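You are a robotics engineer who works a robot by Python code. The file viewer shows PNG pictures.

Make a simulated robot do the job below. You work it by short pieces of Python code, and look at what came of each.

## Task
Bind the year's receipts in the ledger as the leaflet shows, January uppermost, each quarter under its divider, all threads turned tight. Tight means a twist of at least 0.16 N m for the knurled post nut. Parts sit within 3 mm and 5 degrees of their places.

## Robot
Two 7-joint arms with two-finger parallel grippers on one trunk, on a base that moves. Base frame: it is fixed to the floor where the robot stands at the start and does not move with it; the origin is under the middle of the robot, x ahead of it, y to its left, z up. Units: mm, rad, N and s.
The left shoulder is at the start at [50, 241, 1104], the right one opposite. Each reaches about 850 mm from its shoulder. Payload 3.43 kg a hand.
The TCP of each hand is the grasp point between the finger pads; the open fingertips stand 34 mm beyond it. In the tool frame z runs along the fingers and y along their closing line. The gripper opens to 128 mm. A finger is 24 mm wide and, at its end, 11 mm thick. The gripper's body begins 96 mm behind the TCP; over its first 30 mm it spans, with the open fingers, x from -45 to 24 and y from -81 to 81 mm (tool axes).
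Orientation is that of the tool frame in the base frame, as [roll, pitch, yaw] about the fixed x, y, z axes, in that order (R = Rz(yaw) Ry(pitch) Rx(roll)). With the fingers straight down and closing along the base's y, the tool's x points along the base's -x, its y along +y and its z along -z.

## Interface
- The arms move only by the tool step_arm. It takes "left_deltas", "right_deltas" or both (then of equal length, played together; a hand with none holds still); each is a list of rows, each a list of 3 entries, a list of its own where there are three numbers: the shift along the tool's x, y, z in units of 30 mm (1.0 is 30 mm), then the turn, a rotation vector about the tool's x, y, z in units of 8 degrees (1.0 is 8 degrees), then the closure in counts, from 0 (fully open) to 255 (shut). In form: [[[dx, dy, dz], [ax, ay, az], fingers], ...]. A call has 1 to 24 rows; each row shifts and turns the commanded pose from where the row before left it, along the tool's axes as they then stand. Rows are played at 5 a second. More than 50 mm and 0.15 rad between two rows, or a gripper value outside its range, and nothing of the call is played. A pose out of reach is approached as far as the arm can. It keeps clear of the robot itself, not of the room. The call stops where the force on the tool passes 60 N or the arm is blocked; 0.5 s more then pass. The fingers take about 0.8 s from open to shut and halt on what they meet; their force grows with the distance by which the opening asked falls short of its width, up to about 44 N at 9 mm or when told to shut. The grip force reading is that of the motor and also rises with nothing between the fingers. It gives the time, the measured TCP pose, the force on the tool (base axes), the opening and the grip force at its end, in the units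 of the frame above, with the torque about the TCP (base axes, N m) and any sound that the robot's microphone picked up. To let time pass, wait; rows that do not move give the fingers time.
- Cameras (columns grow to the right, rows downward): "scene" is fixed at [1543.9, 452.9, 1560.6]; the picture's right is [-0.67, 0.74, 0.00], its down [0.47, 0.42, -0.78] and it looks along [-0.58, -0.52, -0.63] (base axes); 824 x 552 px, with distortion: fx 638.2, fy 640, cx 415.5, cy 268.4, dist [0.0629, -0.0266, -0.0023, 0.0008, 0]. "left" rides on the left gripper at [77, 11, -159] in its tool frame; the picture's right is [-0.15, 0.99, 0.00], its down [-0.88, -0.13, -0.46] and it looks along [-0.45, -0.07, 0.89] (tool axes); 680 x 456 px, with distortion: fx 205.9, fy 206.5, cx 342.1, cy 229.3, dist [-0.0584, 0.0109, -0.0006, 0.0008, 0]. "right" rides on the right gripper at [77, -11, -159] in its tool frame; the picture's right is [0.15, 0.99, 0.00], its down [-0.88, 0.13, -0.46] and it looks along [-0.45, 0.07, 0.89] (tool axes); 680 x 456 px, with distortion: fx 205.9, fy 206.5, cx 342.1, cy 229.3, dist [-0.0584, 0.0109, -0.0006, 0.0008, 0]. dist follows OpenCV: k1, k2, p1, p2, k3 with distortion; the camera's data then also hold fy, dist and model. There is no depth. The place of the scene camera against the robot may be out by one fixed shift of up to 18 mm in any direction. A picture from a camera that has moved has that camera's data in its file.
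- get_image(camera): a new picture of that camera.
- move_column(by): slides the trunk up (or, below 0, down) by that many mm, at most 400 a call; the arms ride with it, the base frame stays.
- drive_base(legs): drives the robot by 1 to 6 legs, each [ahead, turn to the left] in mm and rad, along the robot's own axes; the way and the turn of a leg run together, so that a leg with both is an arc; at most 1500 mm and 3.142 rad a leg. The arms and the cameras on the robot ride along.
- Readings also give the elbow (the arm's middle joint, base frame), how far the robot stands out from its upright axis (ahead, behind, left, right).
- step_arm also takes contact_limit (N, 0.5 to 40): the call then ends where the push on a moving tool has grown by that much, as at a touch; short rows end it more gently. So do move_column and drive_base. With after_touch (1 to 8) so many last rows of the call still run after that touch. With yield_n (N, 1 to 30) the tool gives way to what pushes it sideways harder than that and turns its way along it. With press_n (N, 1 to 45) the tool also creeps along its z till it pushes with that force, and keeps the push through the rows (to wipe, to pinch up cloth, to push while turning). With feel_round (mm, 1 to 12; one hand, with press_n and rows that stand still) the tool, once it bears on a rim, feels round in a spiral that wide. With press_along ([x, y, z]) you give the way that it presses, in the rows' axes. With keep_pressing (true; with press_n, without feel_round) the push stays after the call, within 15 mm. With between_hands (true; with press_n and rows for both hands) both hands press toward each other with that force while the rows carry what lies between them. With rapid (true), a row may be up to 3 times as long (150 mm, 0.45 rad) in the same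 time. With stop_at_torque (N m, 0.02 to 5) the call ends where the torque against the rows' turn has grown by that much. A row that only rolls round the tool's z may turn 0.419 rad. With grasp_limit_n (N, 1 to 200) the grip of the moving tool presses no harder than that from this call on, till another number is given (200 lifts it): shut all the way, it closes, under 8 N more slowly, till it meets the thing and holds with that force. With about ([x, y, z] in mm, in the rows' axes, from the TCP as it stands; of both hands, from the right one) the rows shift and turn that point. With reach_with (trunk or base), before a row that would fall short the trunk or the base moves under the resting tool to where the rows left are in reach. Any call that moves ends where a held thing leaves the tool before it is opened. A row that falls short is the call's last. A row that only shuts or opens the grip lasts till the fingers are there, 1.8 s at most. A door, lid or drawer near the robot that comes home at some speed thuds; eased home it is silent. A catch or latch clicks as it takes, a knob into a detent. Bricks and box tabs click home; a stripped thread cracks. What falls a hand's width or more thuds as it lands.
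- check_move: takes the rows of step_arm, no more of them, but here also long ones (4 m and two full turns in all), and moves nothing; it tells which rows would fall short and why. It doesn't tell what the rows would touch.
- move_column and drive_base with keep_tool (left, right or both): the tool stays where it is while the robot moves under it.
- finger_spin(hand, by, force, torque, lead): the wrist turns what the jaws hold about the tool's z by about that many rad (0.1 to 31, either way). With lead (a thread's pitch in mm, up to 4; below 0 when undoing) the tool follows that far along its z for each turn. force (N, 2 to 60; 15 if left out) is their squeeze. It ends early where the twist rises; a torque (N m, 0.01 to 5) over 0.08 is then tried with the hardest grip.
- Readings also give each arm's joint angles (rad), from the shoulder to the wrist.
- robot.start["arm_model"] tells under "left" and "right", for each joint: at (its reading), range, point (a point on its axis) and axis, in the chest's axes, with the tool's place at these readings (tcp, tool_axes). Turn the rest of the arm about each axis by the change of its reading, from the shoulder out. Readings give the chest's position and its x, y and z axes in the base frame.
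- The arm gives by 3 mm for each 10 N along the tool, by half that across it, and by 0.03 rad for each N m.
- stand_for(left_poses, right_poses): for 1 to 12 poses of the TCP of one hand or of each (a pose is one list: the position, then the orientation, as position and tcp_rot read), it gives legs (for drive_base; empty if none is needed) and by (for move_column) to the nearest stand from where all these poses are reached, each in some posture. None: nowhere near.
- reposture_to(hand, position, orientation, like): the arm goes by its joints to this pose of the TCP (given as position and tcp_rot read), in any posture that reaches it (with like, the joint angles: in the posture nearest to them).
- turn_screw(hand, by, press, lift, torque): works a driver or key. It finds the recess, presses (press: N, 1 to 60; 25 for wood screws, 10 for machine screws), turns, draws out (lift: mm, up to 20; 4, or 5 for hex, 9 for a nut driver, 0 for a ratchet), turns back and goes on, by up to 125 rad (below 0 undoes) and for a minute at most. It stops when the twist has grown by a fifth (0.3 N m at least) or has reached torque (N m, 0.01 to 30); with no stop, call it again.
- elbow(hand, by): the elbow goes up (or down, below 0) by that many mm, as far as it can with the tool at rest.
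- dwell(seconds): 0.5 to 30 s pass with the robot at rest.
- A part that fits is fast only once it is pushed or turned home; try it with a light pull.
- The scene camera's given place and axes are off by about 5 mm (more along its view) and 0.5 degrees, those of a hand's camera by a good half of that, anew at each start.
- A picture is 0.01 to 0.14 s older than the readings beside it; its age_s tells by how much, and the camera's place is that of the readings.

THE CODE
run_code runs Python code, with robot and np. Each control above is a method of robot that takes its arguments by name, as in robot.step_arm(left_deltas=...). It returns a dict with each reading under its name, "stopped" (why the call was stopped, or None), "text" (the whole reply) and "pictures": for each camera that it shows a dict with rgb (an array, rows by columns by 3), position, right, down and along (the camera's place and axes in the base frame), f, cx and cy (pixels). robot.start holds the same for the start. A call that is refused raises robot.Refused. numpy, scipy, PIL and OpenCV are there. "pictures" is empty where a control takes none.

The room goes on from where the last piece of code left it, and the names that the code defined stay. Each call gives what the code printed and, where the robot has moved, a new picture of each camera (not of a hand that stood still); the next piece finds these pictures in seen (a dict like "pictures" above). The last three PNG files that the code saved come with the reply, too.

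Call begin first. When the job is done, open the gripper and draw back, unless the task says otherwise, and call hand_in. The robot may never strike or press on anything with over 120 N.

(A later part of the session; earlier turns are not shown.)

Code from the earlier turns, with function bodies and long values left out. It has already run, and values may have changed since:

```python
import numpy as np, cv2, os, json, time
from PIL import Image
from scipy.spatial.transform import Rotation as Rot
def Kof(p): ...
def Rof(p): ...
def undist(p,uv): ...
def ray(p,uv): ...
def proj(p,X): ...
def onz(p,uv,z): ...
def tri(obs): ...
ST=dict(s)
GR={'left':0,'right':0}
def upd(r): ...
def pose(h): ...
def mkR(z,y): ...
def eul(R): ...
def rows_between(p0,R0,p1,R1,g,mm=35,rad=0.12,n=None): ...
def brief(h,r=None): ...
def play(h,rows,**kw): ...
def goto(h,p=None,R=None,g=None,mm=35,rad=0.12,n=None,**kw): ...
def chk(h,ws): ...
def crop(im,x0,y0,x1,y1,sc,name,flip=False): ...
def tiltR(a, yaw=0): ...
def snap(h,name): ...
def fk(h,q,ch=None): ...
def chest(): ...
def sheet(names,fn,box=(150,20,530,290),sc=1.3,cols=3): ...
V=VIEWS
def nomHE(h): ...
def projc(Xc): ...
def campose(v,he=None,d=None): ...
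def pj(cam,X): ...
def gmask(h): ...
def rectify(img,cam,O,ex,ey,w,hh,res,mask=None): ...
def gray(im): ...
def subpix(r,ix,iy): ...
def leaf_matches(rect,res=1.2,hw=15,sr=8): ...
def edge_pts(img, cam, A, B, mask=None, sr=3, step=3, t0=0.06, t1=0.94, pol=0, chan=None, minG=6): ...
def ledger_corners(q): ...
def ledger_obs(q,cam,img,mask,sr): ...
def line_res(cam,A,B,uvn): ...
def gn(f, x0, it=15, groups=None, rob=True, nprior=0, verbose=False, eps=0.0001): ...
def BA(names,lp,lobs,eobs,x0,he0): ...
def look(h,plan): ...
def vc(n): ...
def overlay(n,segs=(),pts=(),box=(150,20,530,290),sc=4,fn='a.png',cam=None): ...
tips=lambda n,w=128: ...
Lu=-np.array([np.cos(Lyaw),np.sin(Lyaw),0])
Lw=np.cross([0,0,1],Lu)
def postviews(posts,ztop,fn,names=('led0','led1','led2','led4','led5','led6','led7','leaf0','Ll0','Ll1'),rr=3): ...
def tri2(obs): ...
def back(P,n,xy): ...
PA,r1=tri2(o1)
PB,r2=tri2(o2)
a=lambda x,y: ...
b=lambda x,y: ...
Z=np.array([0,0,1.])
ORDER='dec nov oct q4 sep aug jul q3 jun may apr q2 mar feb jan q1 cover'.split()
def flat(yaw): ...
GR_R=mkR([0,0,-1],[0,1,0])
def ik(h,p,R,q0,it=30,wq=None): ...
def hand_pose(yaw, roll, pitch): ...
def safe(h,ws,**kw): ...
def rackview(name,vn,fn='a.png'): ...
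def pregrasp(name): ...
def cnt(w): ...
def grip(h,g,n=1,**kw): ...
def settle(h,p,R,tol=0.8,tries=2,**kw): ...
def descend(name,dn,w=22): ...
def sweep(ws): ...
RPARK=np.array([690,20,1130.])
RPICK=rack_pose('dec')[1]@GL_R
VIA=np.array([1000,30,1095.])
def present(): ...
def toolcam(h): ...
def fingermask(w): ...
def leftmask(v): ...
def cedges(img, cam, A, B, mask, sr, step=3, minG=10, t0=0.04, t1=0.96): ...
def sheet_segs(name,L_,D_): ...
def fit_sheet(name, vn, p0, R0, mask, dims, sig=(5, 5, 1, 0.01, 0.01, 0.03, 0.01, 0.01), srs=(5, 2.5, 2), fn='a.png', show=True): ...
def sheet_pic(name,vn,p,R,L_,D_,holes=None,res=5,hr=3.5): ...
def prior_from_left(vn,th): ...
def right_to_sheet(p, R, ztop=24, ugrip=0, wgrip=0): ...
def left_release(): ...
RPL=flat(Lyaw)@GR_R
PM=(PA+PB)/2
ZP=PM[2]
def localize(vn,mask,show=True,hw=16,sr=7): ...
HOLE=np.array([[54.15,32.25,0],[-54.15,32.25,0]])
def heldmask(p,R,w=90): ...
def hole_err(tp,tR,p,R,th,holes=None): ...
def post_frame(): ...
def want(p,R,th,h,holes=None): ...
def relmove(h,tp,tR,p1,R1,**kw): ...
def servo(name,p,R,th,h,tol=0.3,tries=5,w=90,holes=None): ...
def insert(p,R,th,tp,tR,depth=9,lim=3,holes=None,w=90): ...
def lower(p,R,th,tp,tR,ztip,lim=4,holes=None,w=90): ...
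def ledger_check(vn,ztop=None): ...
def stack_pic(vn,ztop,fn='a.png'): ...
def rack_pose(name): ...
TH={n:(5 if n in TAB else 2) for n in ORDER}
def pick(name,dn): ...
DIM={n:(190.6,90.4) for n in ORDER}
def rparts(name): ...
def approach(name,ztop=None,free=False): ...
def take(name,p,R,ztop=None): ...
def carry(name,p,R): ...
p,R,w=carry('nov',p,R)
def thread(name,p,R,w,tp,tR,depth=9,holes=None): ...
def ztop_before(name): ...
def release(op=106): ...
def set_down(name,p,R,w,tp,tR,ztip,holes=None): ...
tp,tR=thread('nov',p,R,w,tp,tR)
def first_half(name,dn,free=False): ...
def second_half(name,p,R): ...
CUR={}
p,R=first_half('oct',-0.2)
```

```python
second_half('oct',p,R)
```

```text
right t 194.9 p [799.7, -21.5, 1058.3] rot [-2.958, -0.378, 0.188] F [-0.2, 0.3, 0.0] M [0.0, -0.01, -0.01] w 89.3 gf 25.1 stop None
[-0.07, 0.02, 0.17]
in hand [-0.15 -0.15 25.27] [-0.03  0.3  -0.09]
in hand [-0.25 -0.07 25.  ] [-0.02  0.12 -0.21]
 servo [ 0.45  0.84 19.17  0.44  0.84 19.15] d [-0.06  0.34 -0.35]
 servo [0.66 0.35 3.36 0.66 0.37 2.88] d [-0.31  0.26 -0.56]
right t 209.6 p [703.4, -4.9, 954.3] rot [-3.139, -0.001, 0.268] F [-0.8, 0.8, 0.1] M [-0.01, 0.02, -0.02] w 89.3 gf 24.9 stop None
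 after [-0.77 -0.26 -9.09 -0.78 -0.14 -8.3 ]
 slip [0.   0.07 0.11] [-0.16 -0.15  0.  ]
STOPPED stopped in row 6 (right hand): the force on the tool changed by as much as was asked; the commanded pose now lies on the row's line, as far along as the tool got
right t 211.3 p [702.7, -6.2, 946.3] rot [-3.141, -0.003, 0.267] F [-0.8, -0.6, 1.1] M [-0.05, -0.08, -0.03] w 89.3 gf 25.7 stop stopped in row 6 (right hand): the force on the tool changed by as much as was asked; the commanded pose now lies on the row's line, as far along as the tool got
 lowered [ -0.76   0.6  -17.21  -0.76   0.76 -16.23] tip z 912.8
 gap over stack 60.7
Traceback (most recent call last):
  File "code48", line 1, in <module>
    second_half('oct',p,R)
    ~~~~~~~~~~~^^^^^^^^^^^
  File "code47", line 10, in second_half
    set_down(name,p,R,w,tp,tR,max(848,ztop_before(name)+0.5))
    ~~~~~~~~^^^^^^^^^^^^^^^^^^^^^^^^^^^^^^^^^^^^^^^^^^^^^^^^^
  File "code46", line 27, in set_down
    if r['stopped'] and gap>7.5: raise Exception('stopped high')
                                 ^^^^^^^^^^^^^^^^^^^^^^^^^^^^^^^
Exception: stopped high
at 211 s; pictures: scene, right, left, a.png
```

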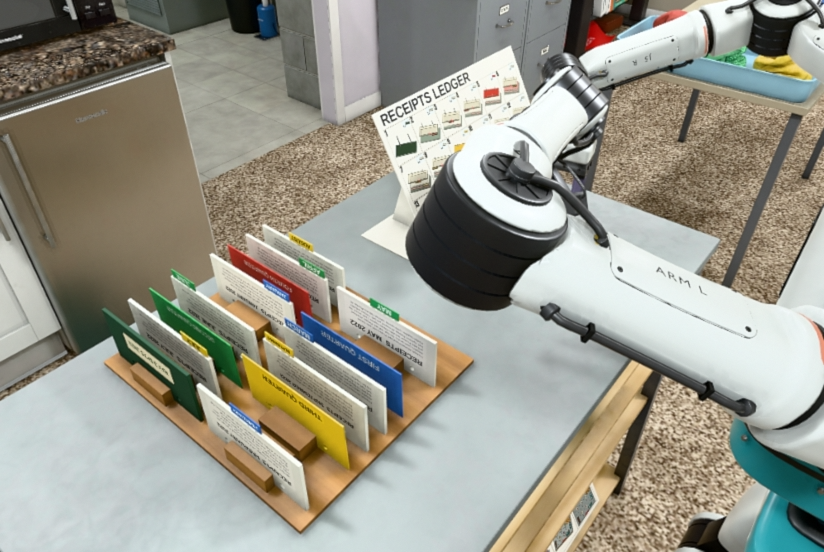

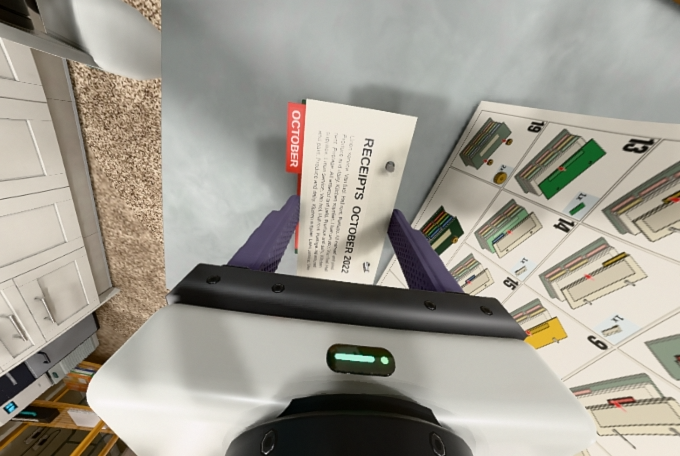

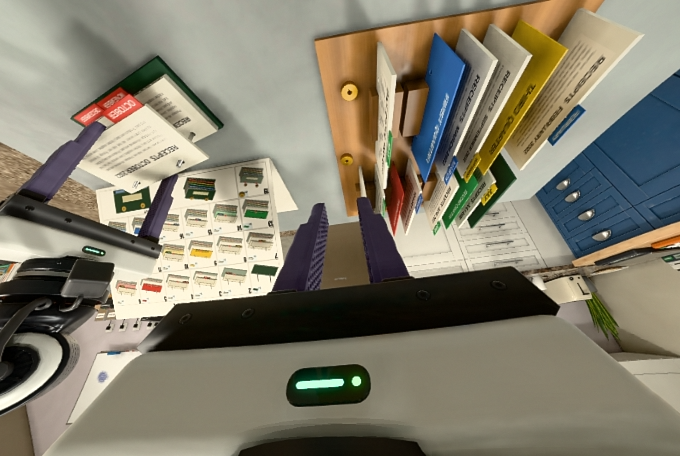

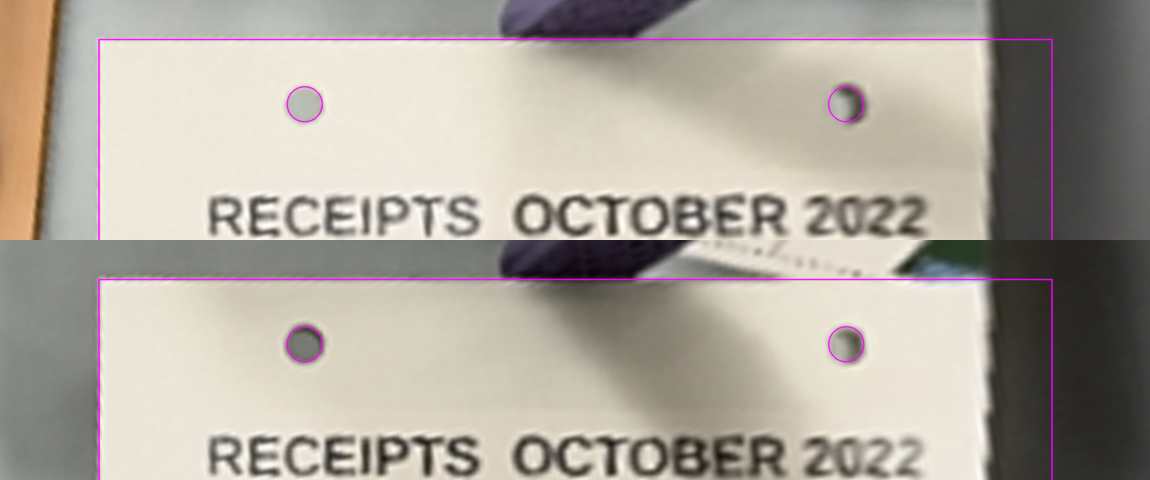

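```python
def slip(name,p,R,w):
    p2,R2,_,_=fit_sheet(name,'sv',p,R,fingermask(w),DIM[name],sig=(2,1,2,.02,.02,.01,.01,.1),srs=(2,2),show=False)
    dr=np.degrees(Rot.from_matrix(R.T@R2).as_rotvec());print(' slip',p2-p,dr)
    if np.abs(p2-p).max()>1.5 or np.abs(dr).max()>1.5: raise Exception('sheet moved in the fingers')
def lower(p,R,th,tp,tR,ztip,lim=4,holes=None,w=90):
    p2,R2=want(p,R,th,0,holes);p2=p2.copy();p1=p2.copy();p1[2]=tp[2];p2[2]=ztip+34
    rows=rows_between(tp,tR,p1,R2,GR['right'],n=1)+rows_between(p1,R2,p2,R2,GR['right'],n=int(min(23,max(4,(tp[2]-p2[2])/1.5))))
    r=play('right',rows,contact_limit=lim);brief('right')
    snap('right','sv');tp,tR=localize('sv',heldmask(p,R,w),show=False)
    e=hole_err(tp,tR,p,R,th,holes);print(' lowered',e.ravel(),'tip z',round(tp[2]-34,1))
    return r,tp,tR,e
def set_down(name,p,R,w,tp,tR,ztip,holes=None):
    for k in range(4):
        r,tp,tR,e=lower(p,R,TH[name],tp,tR,ztip,holes=holes,w=w)
        gap=e[:,2].mean()+ZP-ztop_before(name);print(' gap over stack',round(gap,1))
        if not r['stopped'] or gap<7.5: break
        slip(name,p,R,w)
    else: raise Exception('stopped high')
    release(w+16)
    snap('right','st_'+name);ledger_check('st_'+name);stack_pic('st_'+name,ztop_before(name)+TH[name],'b.png')
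    safe('right',[(RPARK,RPL)])
p,R,w=CUR['p'],CUR['R'],CUR['w']
slip('oct',p,R,w)
tp,tR=localize('sv',heldmask(p,R,w))
set_down('oct',p,R,w,tp,tR,856.5)
pregrasp('q4');rackview('q4','pre_q4','c.png')
```

```text
slip [-0.04 -0.03 -0.11] [-0.08 -0.13 -0.  ]
loc n 181 d [ 0.35  0.27  0.46 -0.72 -0.91  1.01] sd [0.17 0.1  0.18] med 0.05
STOPPED stopped in row 3 (right hand): the force on the tool changed by as much as was asked; the commanded pose now lies on the row's line, as far along as the tool got
right t 212.5 p [703.1, -5.2, 946.6] rot [3.141, 0.004, 0.275] F [-0.4, 0.5, 1.5] M [-0.01, -0.09, -0.02] w 89.3 gf 25.2 stop stopped in row 3 (right hand): the force on the tool changed by as much as was asked; the commanded pose now lies on the row's line, as far along as the tool got
 lowered [ -0.65  -0.26 -17.07  -0.66  -0.86 -16.79] tip z 912.5
 gap over stack 60.4
 slip [-0.04 -0.03 -0.09] [-0.04 -0.12 -0.02]
STOPPED stopped in row 3 (right hand): the force on the tool changed by as much as was asked; the commanded pose now lies on the row's line, as far along as the tool got
right t 213.6 p [703.4, -4.7, 946.6] rot [-3.142, 0.015, 0.264] F [0.1, 0.2, -0.4] M [0.03, -0.03, 0.01] w 89.3 gf 26.1 stop stopped in row 3 (right hand): the force on the tool changed by as much as was asked; the commanded pose now lies on the row's line, as far along as the tool got
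 lowered [ -0.64  -1.14 -16.66  -0.64  -0.74 -17.54] tip z 912.4
 gap over stack 60.3
 slip [-0.1 -0.  -0. ] [-0.04 -0.06  0.  ]
right t 218.8 p [701.6, -5.4, 892.1] rot [3.139, 0.002, 0.266] F [0.1, -0.6, 0.1] M [0.05, 0.02, 0.0] w 89.3 gf 26.1 stop None
 lowered [  0.5    0.02 -72.28   0.49   0.36 -71.75] tip z 857.4
 gap over stack 5.4
[] ledger edges out by [(0, 42, -0.64), (1, 27, -0.19), (2, 33, -1.27), (3, 19, 3.35)]
at 226 s; pictures: scene, right, left, b.png, c.png
```

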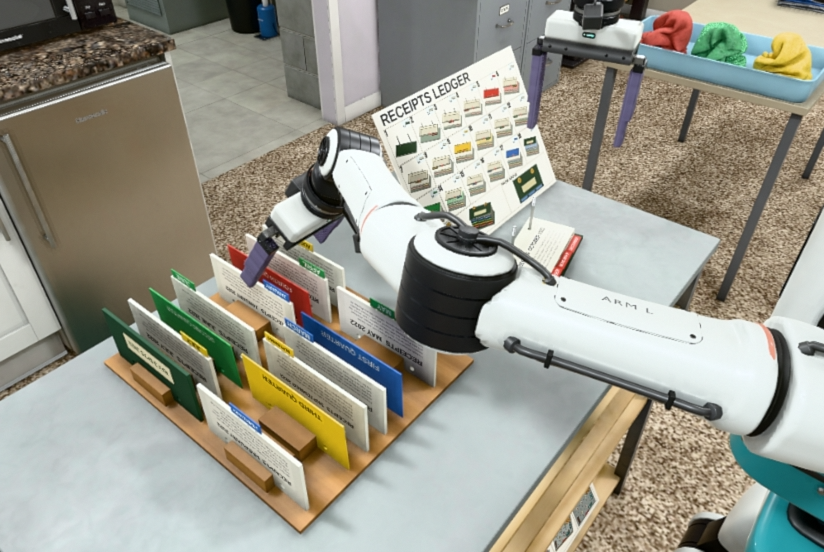

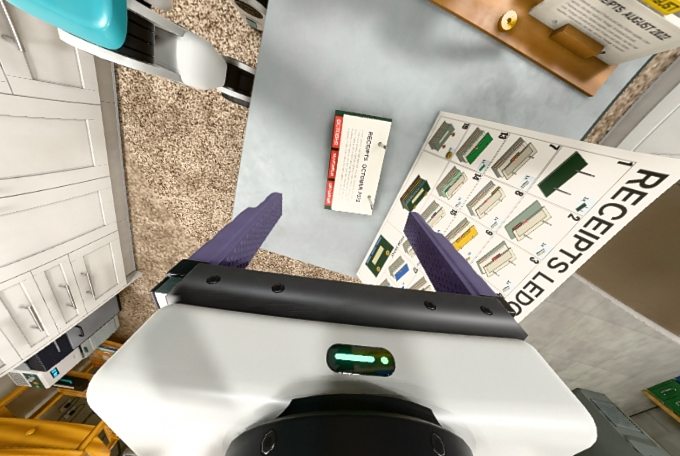

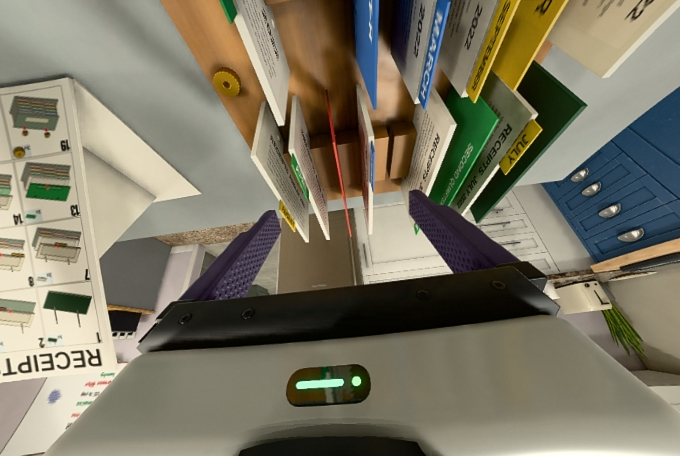

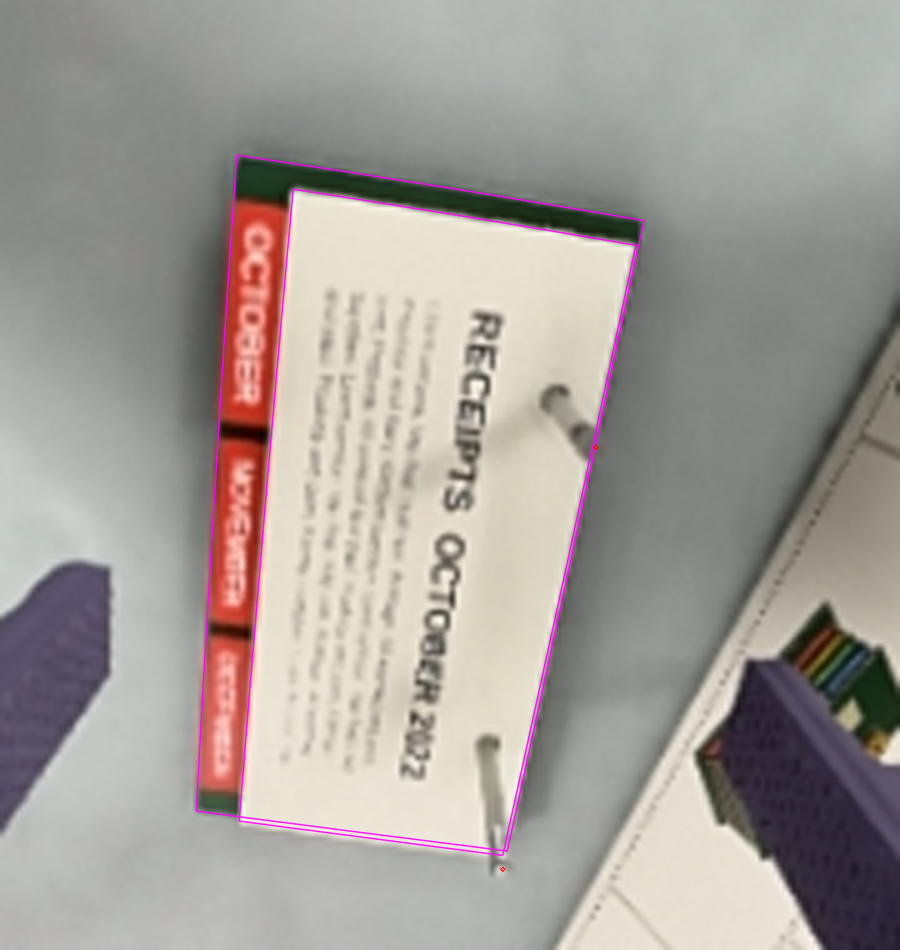

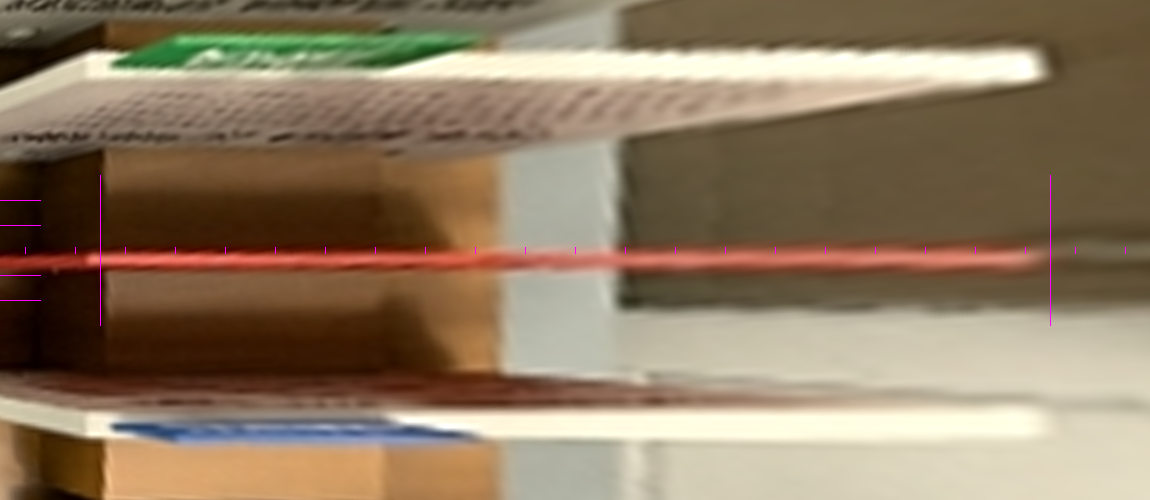

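```python
PA=PA+0.35*Lu;PB=PB+0.35*Lu;PM=(PA+PB)/2
p,R=first_half('q4',2.0,free=True)
```

```text
left t 230.9 p [1122.8, -166.0, 943.4] rot [3.137, 0.611, 1.626] F [0.0, 1.0, 0.0] M [-0.01, -0.02, -0.03] w 22.2 gf 0.0 stop None
err [ 1.6  -0.05 -0.94]
left t 231.8 p [1121.3, -165.5, 944.2] rot [-3.135, 0.614, 1.627] F [-3.1, 0.7, 0.4] M [-0.14, 0.15, -0.08] w 0.6 gf 43.7 stop None
left t 235.5 p [1123.5, -164.7, 1087.7] rot [-3.142, 0.609, 1.625] F [0.5, -0.3, -0.7] M [0.03, 0.02, -0.07] w 0.6 gf 44.1 stop None
fit [-2.3   1.86 -0.08] [0.15 0.06 0.14] dims 189.49 89.76 n [51, 29, 21, 40] med 0.08
fit [-0.52  0.83 -2.3 ] [0.06 0.21 0.44] dims 190.6 90.29 n [55, 36, 0, 44] med 0.06
in tool [ 0.52  0.83 30.3 ] [-0.06  0.21 -0.44] left says [ 0.84  1.55 28.36]
at 246 s; pictures: scene, right, left, a.png
```

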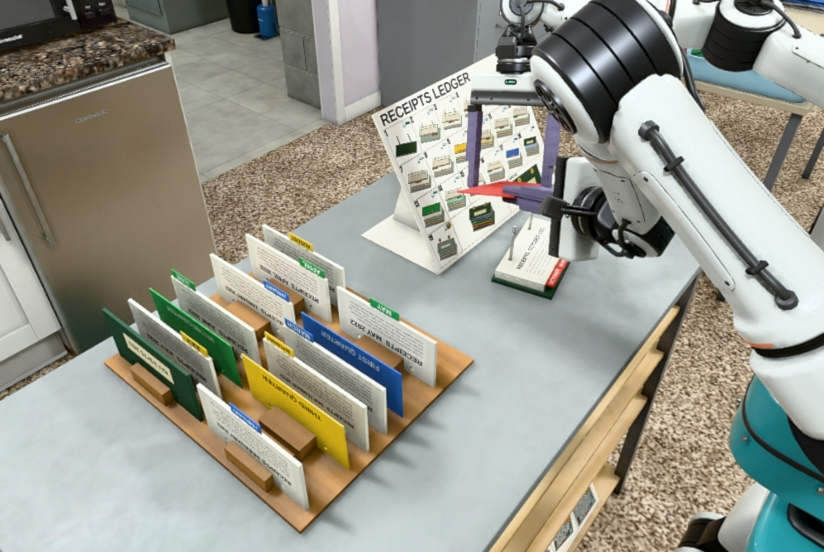

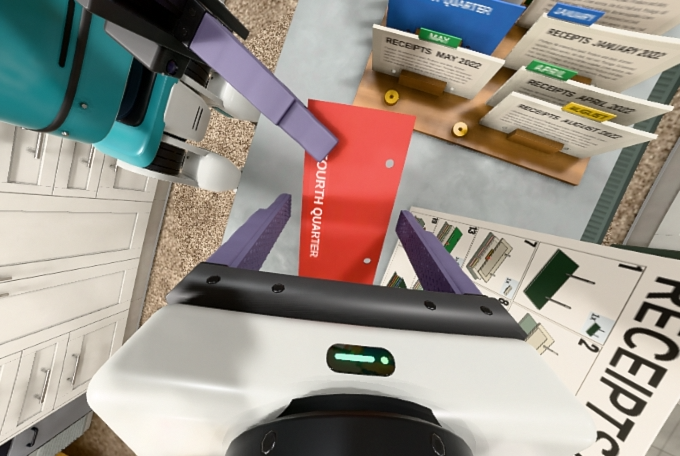

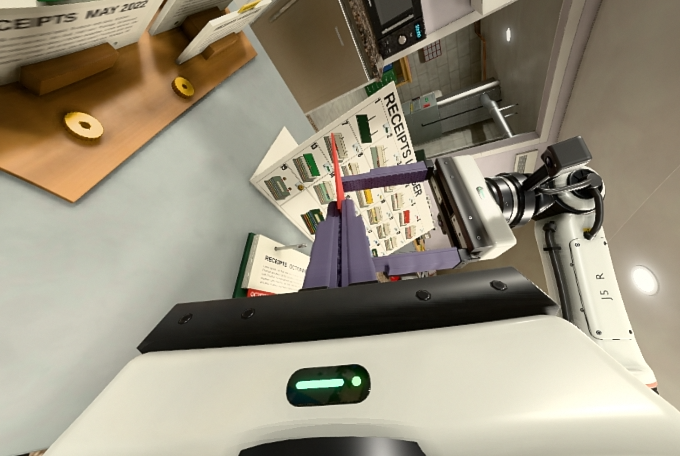

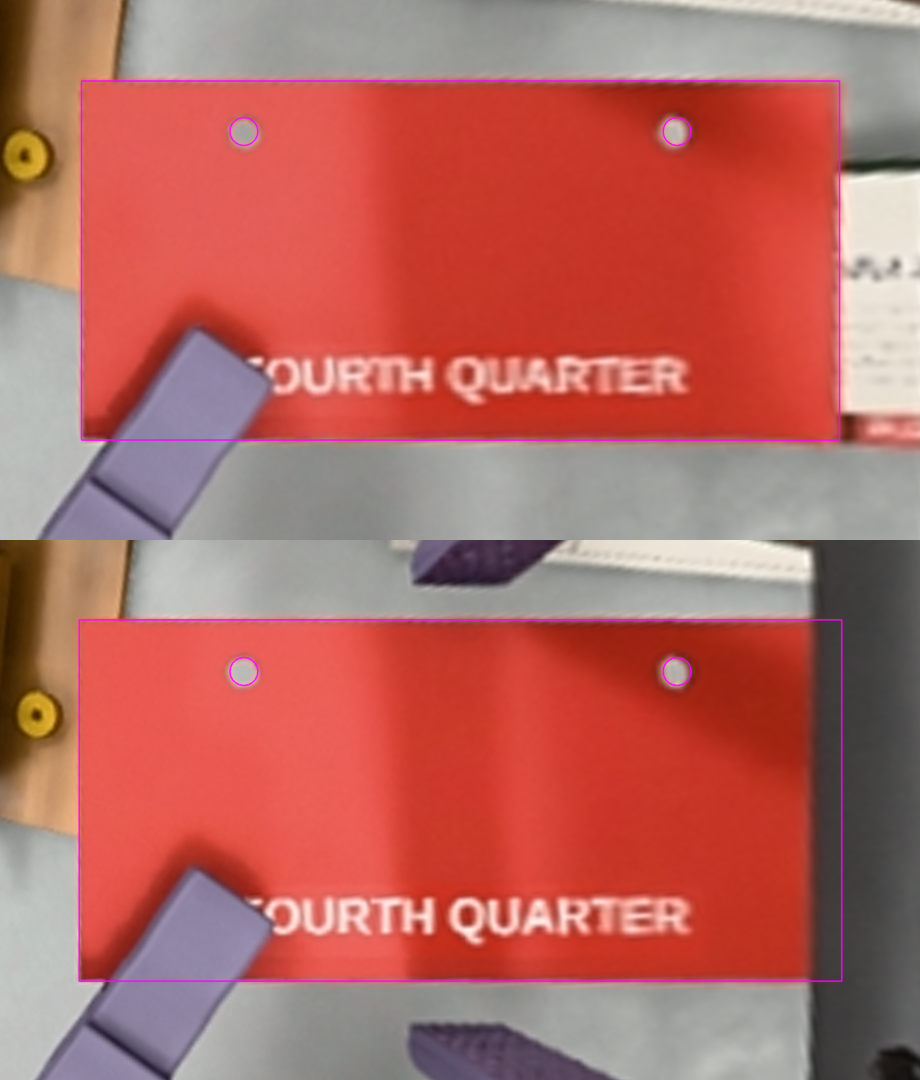

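```python
for n in('q1','q2','q3','q4'): DIM[n]=(189.6,89.75)
p,R,L_,D_=fit_sheet('q4','ho2_q4',p,R,fingermask(110)|leftmask(V['ho2_q4']),DIM['q4'],sig=(5,5,2,.007,.007,.03,.01,.1));print(p)
take('q4',p,R,ztop=27);p,R,w=carry('q4',p,R)
tp,tR,e=servo('q4',p,R,2,3,tol=0.8,tries=3,w=w)
```

```text
fit [-0.4  -0.09  1.07] [0.08 0.07 0.  ] dims 189.6 89.76 n [55, 36, 0, 44] med 0.06
[ 0.92  0.74 29.22]
right t 248.2 p [801.1, -22.4, 1059.5] rot [-2.956, -0.38, 0.201] F [-0.1, 0.6, -0.4] M [0.01, 0.0, -0.03] w 89.0 gf 24.7 stop None
[0.25, 0.27, -0.05]
in hand [ 0.52 -0.17 26.8 ] [ 0.   0.3 -0.1]
in hand [ 0.6  -0.14 26.73] [ 0.02  0.28 -0.14]
 servo [-0.1   0.49 20.18 -0.11  0.5  19.74] d [-0.14  0.23 -0.21]
 servo [0.4  0.89 3.6  0.39 0.94 3.99] d [-0.57 -0.01  0.07]
 servo [1.08 0.16 3.29 1.07 0.19 3.72] d [0.35 0.76 0.44]
 servo [-0.09 -0.18  2.13 -0.1  -0.15  2.53] d [ 0.69 -1.01 -0.52]
at 260 s; pictures: scene, right, left, a.png
```

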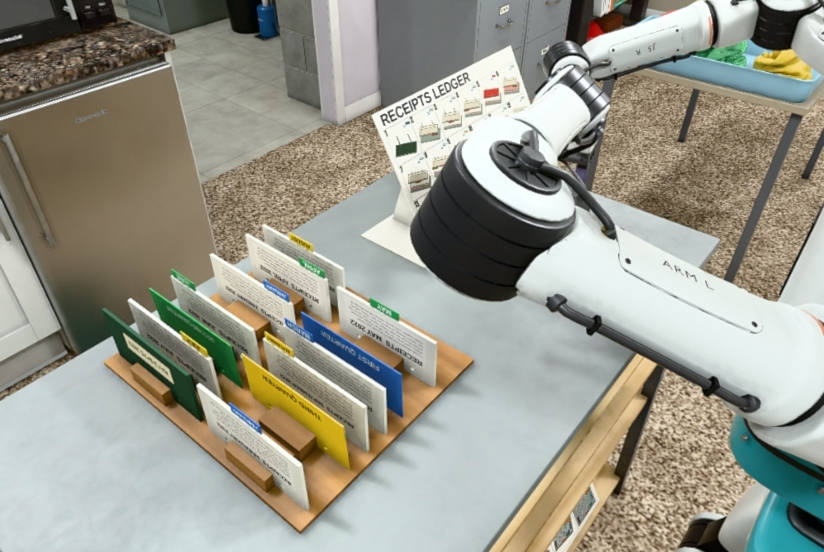

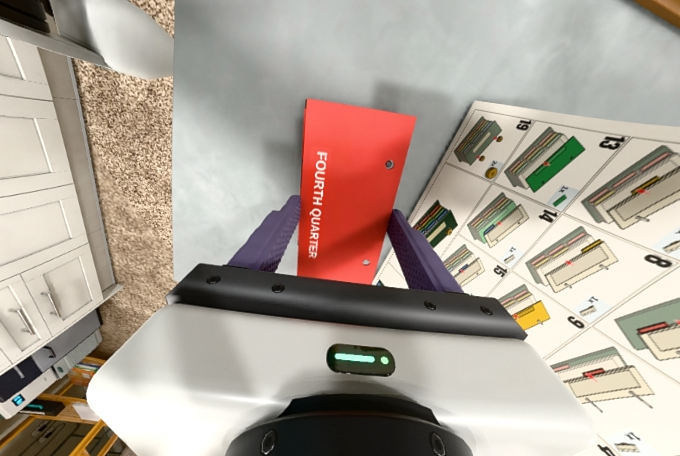

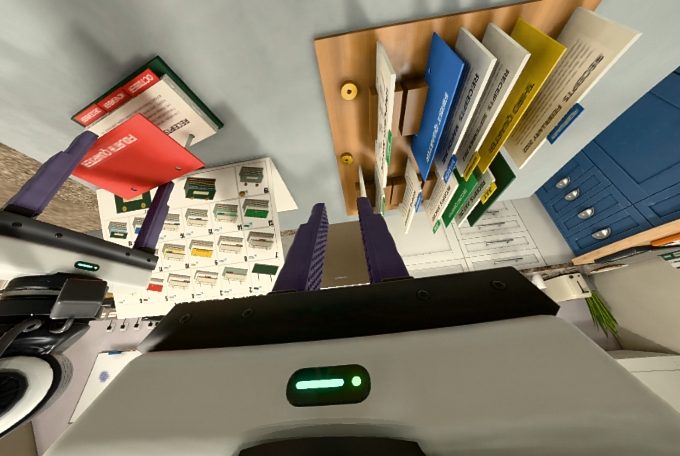

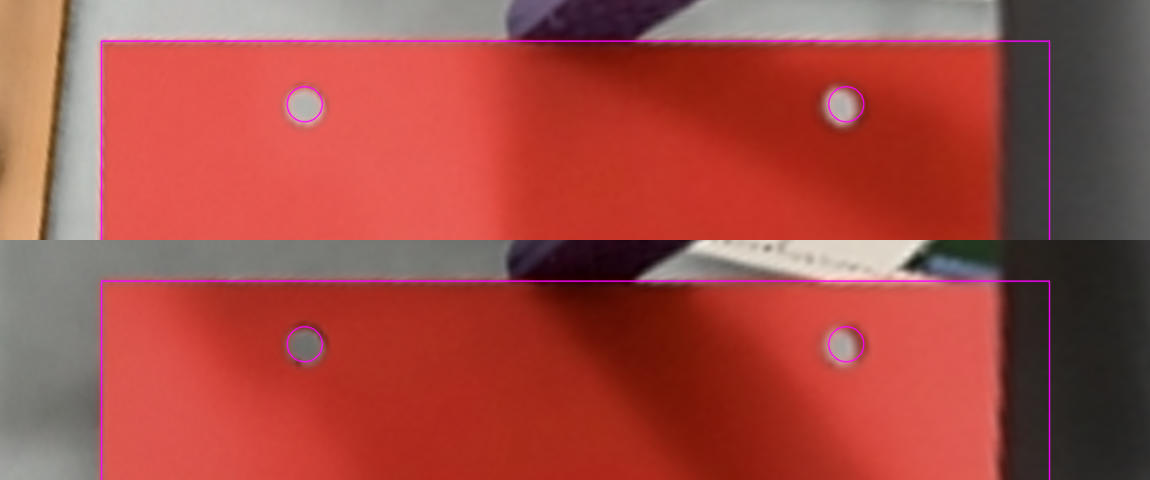

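```python
def finish(name,p,R,w,tp,tR):
    CUR.update(p=p,R=R,w=w)
    tp,tR=thread(name,p,R,w,tp,tR)
    set_down(name,p,R,w,tp,tR,max(848,ztop_before(name)+0.5))
    nx=ORDER[ORDER.index(name)+1];pregrasp(nx);rackview(nx,'pre_'+nx,'c.png')
finish('q4',p,R,w,tp,tR)
```

```text
right t 263.7 p [701.9, -6.7, 952.1] rot [3.136, 0.011, 0.268] F [0.8, -0.7, 0.1] M [0.0, 0.0, -0.01] w 88.9 gf 24.5 stop None
 after [-0.64  0.16 -9.32 -0.65  0.13 -9.77]
 slip [-0.21 -0.05 -0.29] [-0.27  0.5   0.14]
right t 268.8 p [700.1, -6.0, 896.8] rot [3.14, 0.006, 0.268] F [-0.8, 0.9, 3.8] M [-0.15, -0.02, -0.03] w 88.9 gf 24.4 stop None
 lowered [  0.07  -0.25 -65.81   0.07  -0.11 -65.45] tip z 862.5
 gap over stack 6.7
[] ledger edges out by [(0, 33, 0.7), (1, 27, -0.19), (2, 26, -1.29)]
at 276 s; pictures: scene, right, left, b.png, c.png
```

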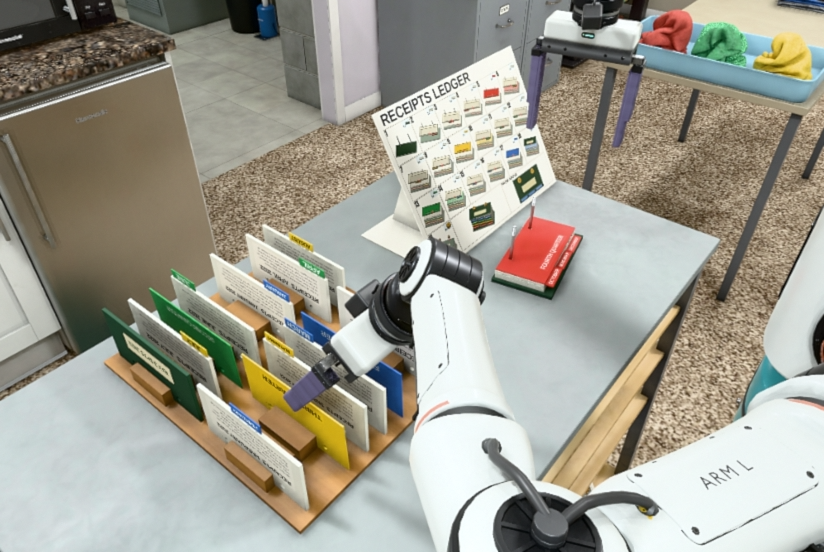

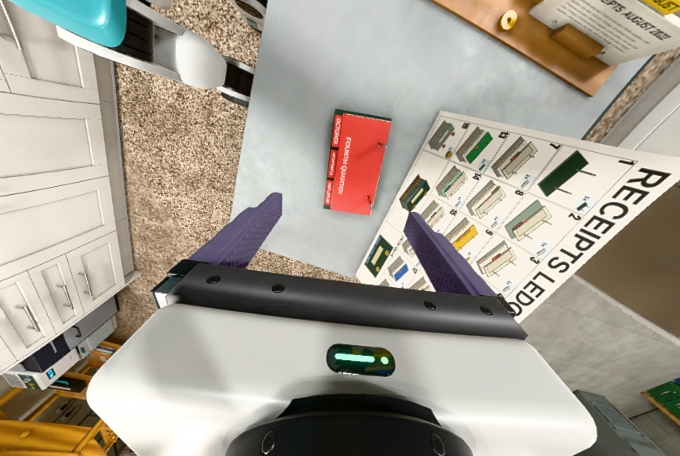

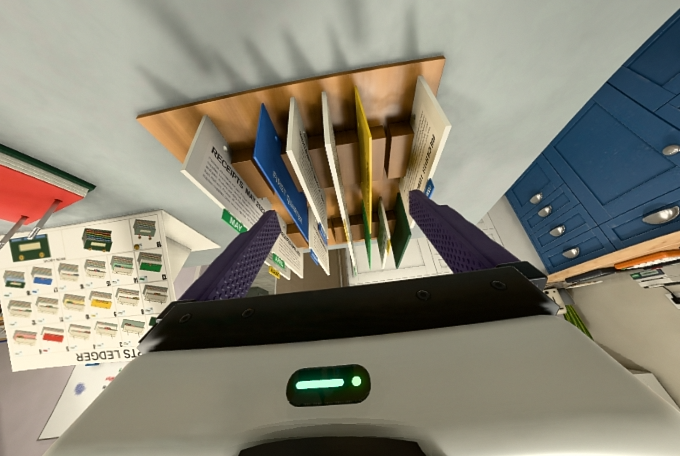

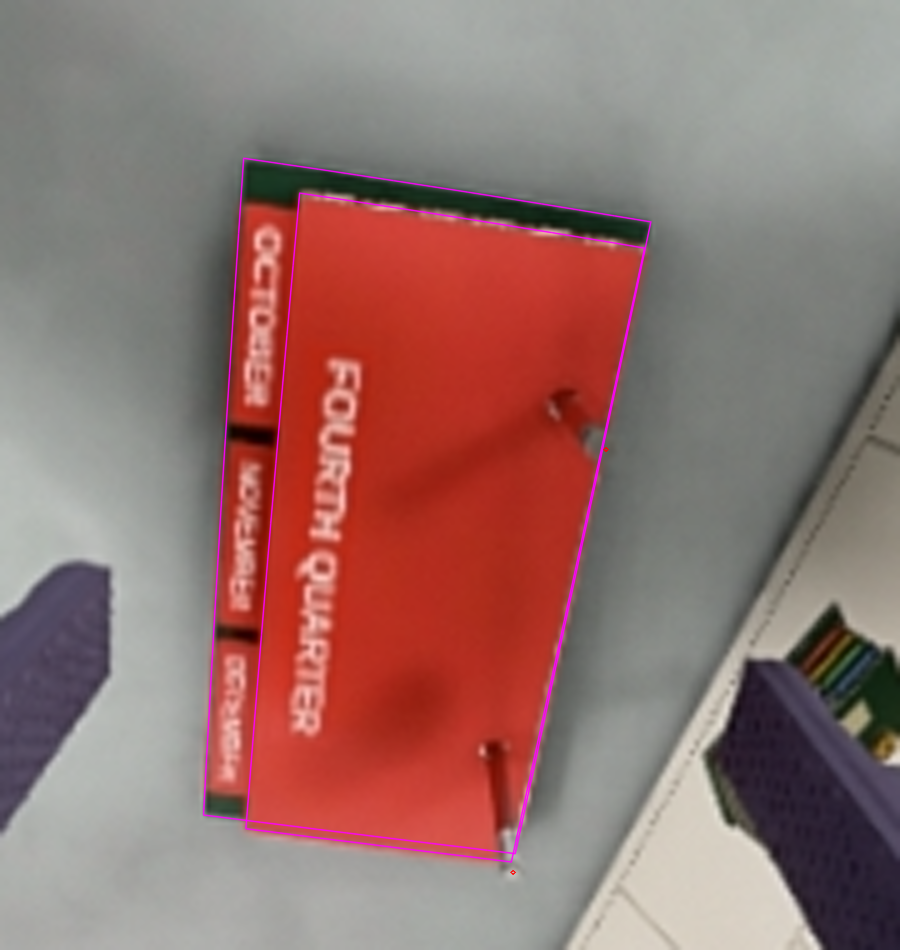

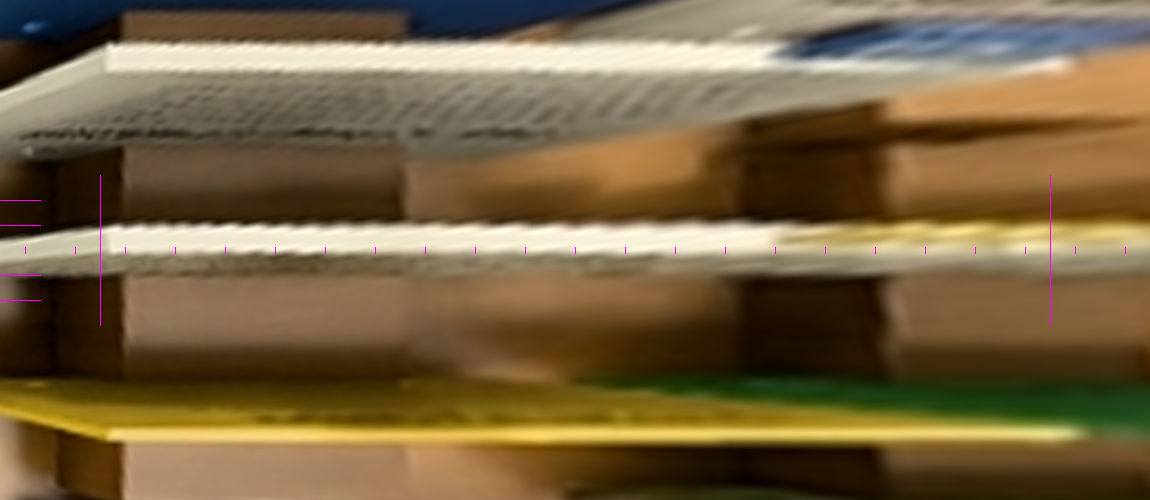

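```python
def finish(name,p,R,w,tp,tR):
    CUR.update(p=p,R=R,w=w)
    tp,tR=thread(name,p,R,w,tp,tR)
    set_down(name,p,R,w,tp,tR,ztop_before(name)+1.8)
    nx=ORDER[ORDER.index(name)+1];pregrasp(nx);rackview(nx,'pre_'+nx,'c.png')
def set_down(name,p,R,w,tp,tR,ztip,holes=None):
    for k in range(5):
        r,tp,tR,e=lower(p,R,TH[name],tp,tR,ztip,holes=holes,w=w)
        gap=e[:,2].mean()+ZP-ztop_before(name);print(' gap over stack',round(gap,1))
        if not r['stopped'] or gap<9: break
        slip(name,p,R,w)
    else: raise Exception('stopped high')
    release(w+16)
    snap('right','st_'+name);ledger_check('st_'+name);stack_pic('st_'+name,ztop_before(name)+TH[name]+1,'b.png')
    safe('right',[(RPARK,RPL)])
def cycle(name,dn):
    p,R=first_half(name,dn);CUR.update(p=p,R=R)
    assert abs(p[0])<5 and np.abs(Rot.from_matrix(R@GR_R).as_rotvec()).max()<0.025
    take(name,p,R);p,R,w=carry(name,p,R)
    tp,tR,e=servo(name,p,R,TH[name],3,tol=0.8,tries=3,w=w)
    finish(name,p,R,w,tp,tR)
cycle('sep',-2.2)
```

```text
left t 280.3 p [1216.4, 54.6, 943.3] rot [-3.136, 0.613, 1.624] F [0.5, 0.1, -0.4] M [0.02, -0.02, -0.03] w 21.9 gf 0.0 stop None
err [1.98 0.05 0.25]
left t 281.1 p [1216.3, 55.1, 945.2] rot [-3.138, 0.614, 1.628] F [1.0, 0.2, 0.9] M [0.0, -0.08, 0.06] w 3.8 gf 44.1 stop None
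left t 284.8 p [1216.6, 56.0, 1089.5] rot [-3.137, 0.61, 1.624] F [-0.3, 0.1, -0.1] M [0.07, -0.04, 0.0] w 3.8 gf 44.3 stop None
fit [-0.02  3.01 -1.03] [ 0.04 -0.02  0.14] dims 190.62 90.29 n [49, 30, 21, 25] med 0.08
fit [-0.22 -0.7  -1.64] [ 0.06  0.36 -0.  ] dims 190.6 90.32 n [50, 37, 0, 30] med 0.1
in tool [ 0.22 -0.7  26.64] [-0.06  0.36  0.  ] left says [ 1.31 -1.37 25.96]
right t 298.2 p [800.7, -20.2, 1060.1] rot [-2.959, -0.377, 0.194] F [0.6, -0.7, -0.7] M [0.0, 0.01, -0.03] w 89.2 gf 25.1 stop None
[0.02, -0.35, 0.09]
in hand [ 0.44 -0.33 24.1 ] [-0.04  0.17  0.04]
in hand [ 0.38 -0.12 24.15] [-0.01  0.04 -0.13]
 servo [-0.42  0.82 18.07 -0.43  0.68 17.88] d [-0.31 -1.59 -0.64]
 servo [-0.89 -0.32  3.89 -0.9  -0.56  4.23] d [ 1.09  0.62 -0.46]
 servo [-0.39  0.26  2.64 -0.39  0.01  2.96] d [-0.24  0.55  0.65]
right t 313.3 p [702.1, -5.1, 954.6] rot [3.141, 0.001, 0.273] F [0.0, -0.1, 0.9] M [-0.01, -0.03, 0.02] w 89.2 gf 25.0 stop None
 after [ 0.23 -0.03 -8.32  0.22 -0.17 -8.01]
 slip [-0.03  0.02 -0.06] [-0.15 -0.12  0.01]
right t 318.5 p [700.5, -5.3, 899.7] rot [-3.138, 0.004, 0.265] F [-0.2, -0.5, -0.6] M [0.0, 0.02, 0.0] w 89.2 gf 24.4 stop None
 lowered [  0.31  -1.26 -63.68   0.31  -0.68 -63.63] tip z 865.0
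 gap over stack 6.7
[] ledger edges out by [(0, 41, -0.0), (1, 27, -0.07), (2, 28, -0.78)]
at 325 s; pictures: scene, right, left, a.png, b.png, c.png
```

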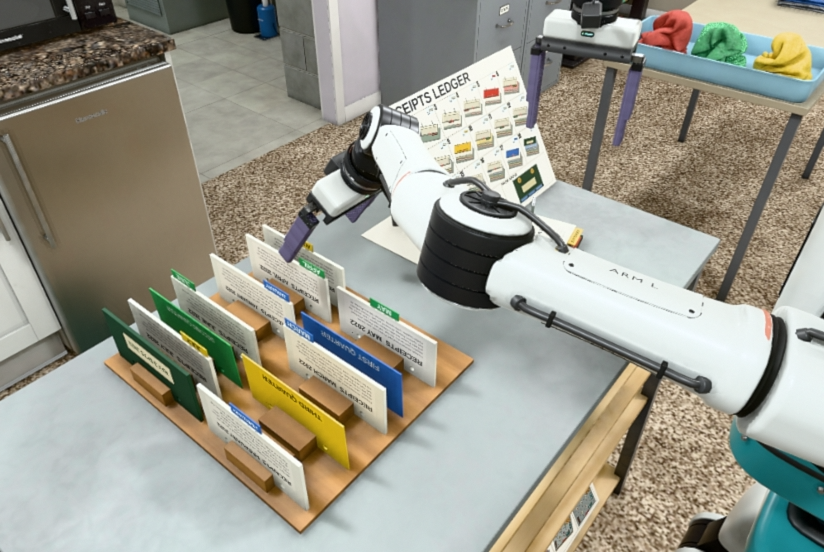

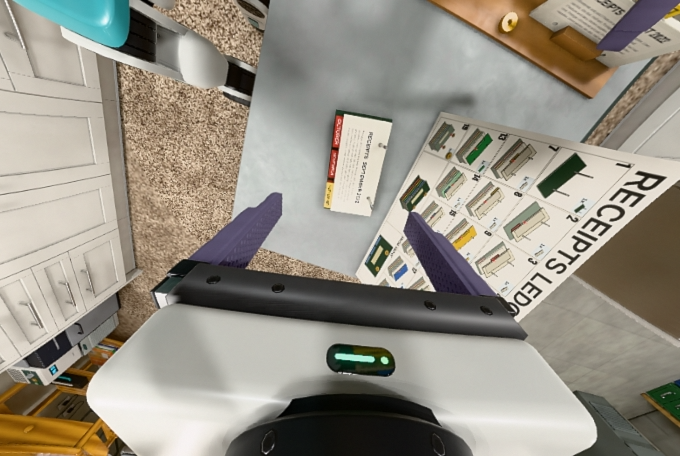

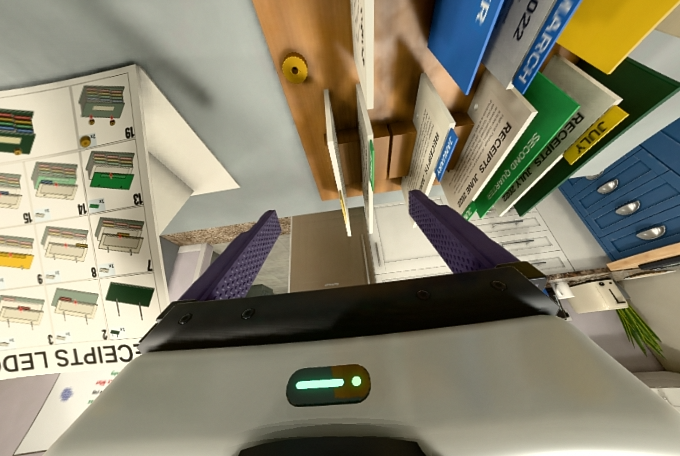

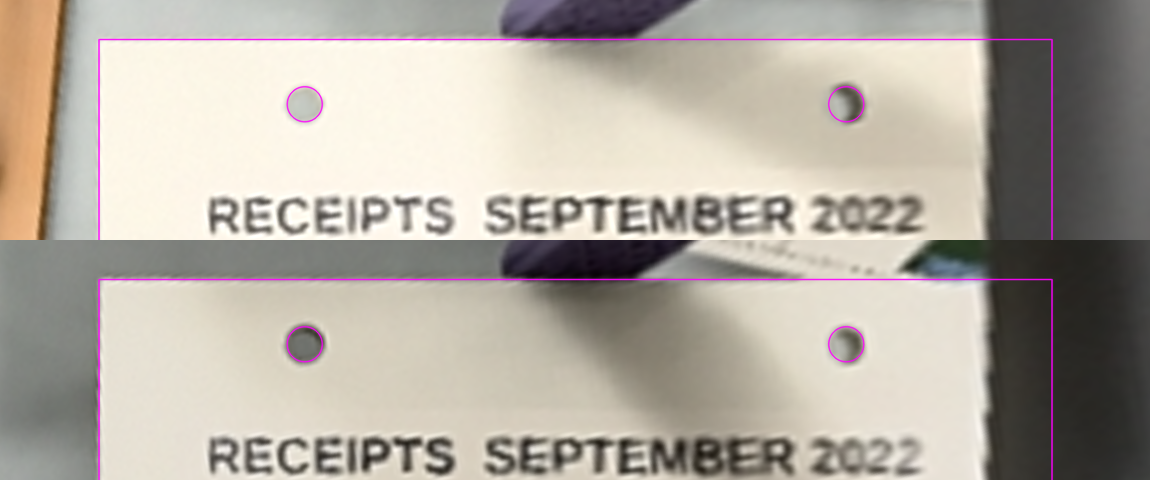

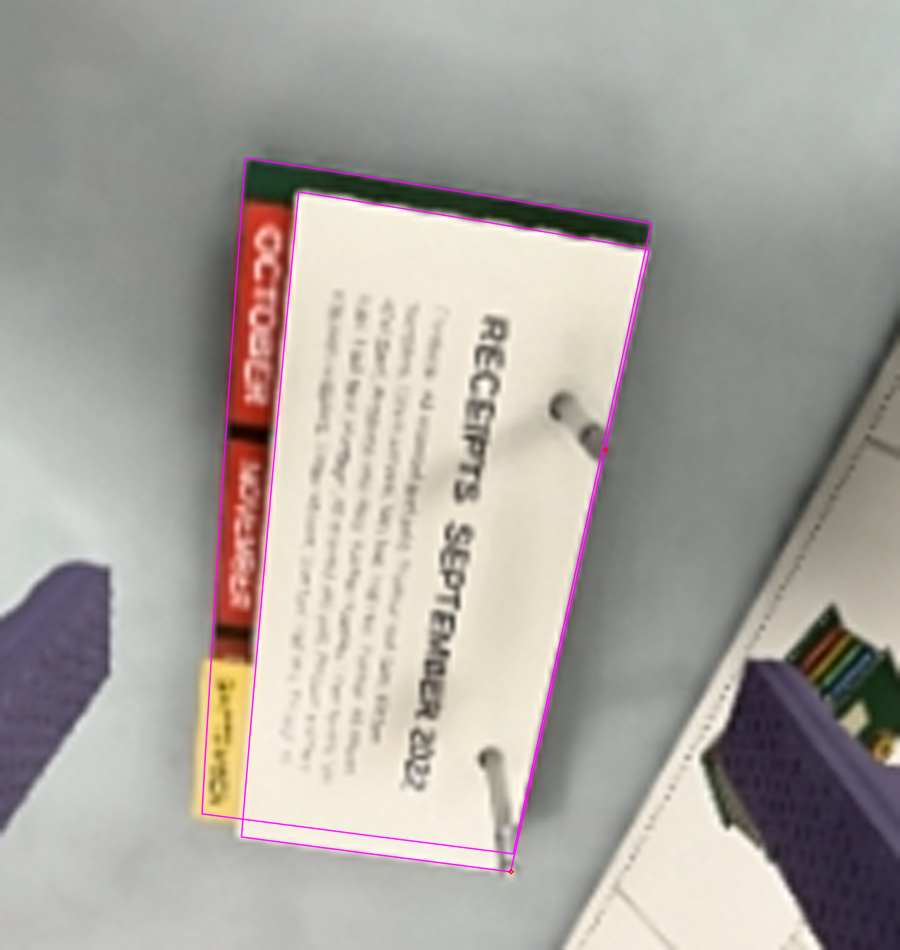

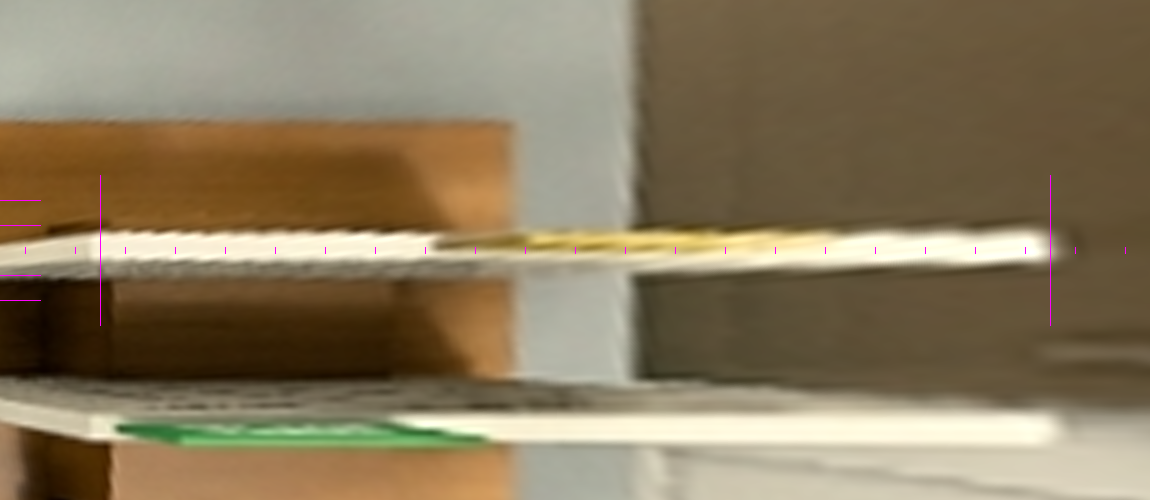

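```python
cycle('aug',-0.8)
```

```text
left t 329.9 p [1047.3, -168.8, 942.2] rot [-3.141, 0.611, 1.629] F [-0.1, 0.0, 0.0] M [0.07, -0.01, -0.01] w 22.1 gf 0.0 stop None
err [ 0.25  1.15 -1.27]
left t 330.7 p [1047.8, -168.9, 942.3] rot [3.141, 0.612, 1.621] F [0.3, -0.8, 0.6] M [-0.03, -0.01, 0.04] w 4.1 gf 44.5 stop None
left t 334.4 p [1045.6, -169.9, 1090.7] rot [-3.141, 0.611, 1.619] F [-0.3, -0.9, -1.0] M [0.06, 0.01, 0.0] w 4.1 gf 43.9 stop None
fit [-2.63 -1.22 -1.48] [-0.01  0.13  0.06] dims 190.67 90.18 n [48, 30, 10, 6, 13] med 0.08
fit [-1.03 -2.27  1.1 ] [ 0.1   0.47 -0.01] dims 190.6 90.45 n [51, 37, 0, 8, 10] med 0.09
in tool [ 1.03  5.23 23.9 ] [-0.1   0.47  0.01] left says [ 0.41  8.05 21.06]
right t 346.8 p [800.6, -15.0, 1059.1] rot [-2.954, -0.378, 0.192] F [0.5, -0.3, 0.7] M [-0.02, 0.01, 0.01] w 104.0 gf 25.7 stop None
[-0.06, -0.07, -0.09]
in hand [ 0.72  7.44 25.  ] [-0.01  0.34 -0.  ]
in hand [ 0.64  7.51 24.85] [ 0.    0.18 -0.08]
 servo [ 0.9   2.32 19.83  0.89  2.14 20.06] d [-0.13  0.78  0.46]
 servo [-0.48 -1.53  2.96 -0.49 -1.68  3.2 ] d [-0.53  0.83 -0.17]
 servo [ 0.28 -0.23  2.9   0.27 -0.34  3.18] d [-0.11 -0.94 -0.43]
right t 361.6 p [698.0, 0.7, 955.6] rot [-3.135, 0.009, 0.272] F [0.5, 0.7, 0.0] M [0.04, 0.01, 0.03] w 104.0 gf 25.1 stop None
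 after [ 0.48  0.74 -8.86  0.47  0.6  -9.01]
 slip [-0.18 -0.03 -0.17] [-0.27  0.29  0.12]
right t 366.9 p [697.9, 1.5, 904.1] rot [3.14, 0.004, 0.272] F [0.1, -0.6, 0.4] M [-0.03, 0.05, -0.01] w 104.0 gf 25.6 stop None
 lowered [  0.76   0.47 -59.73   0.75   0.34 -59.49] tip z 869.6
 gap over stack 5.8
[] ledger edges out by [(0, 42, 2.1), (1, 27, -0.09), (2, 38, 0.96)]
at 375 s; pictures: scene, left, a.png, b.png, c.png
```

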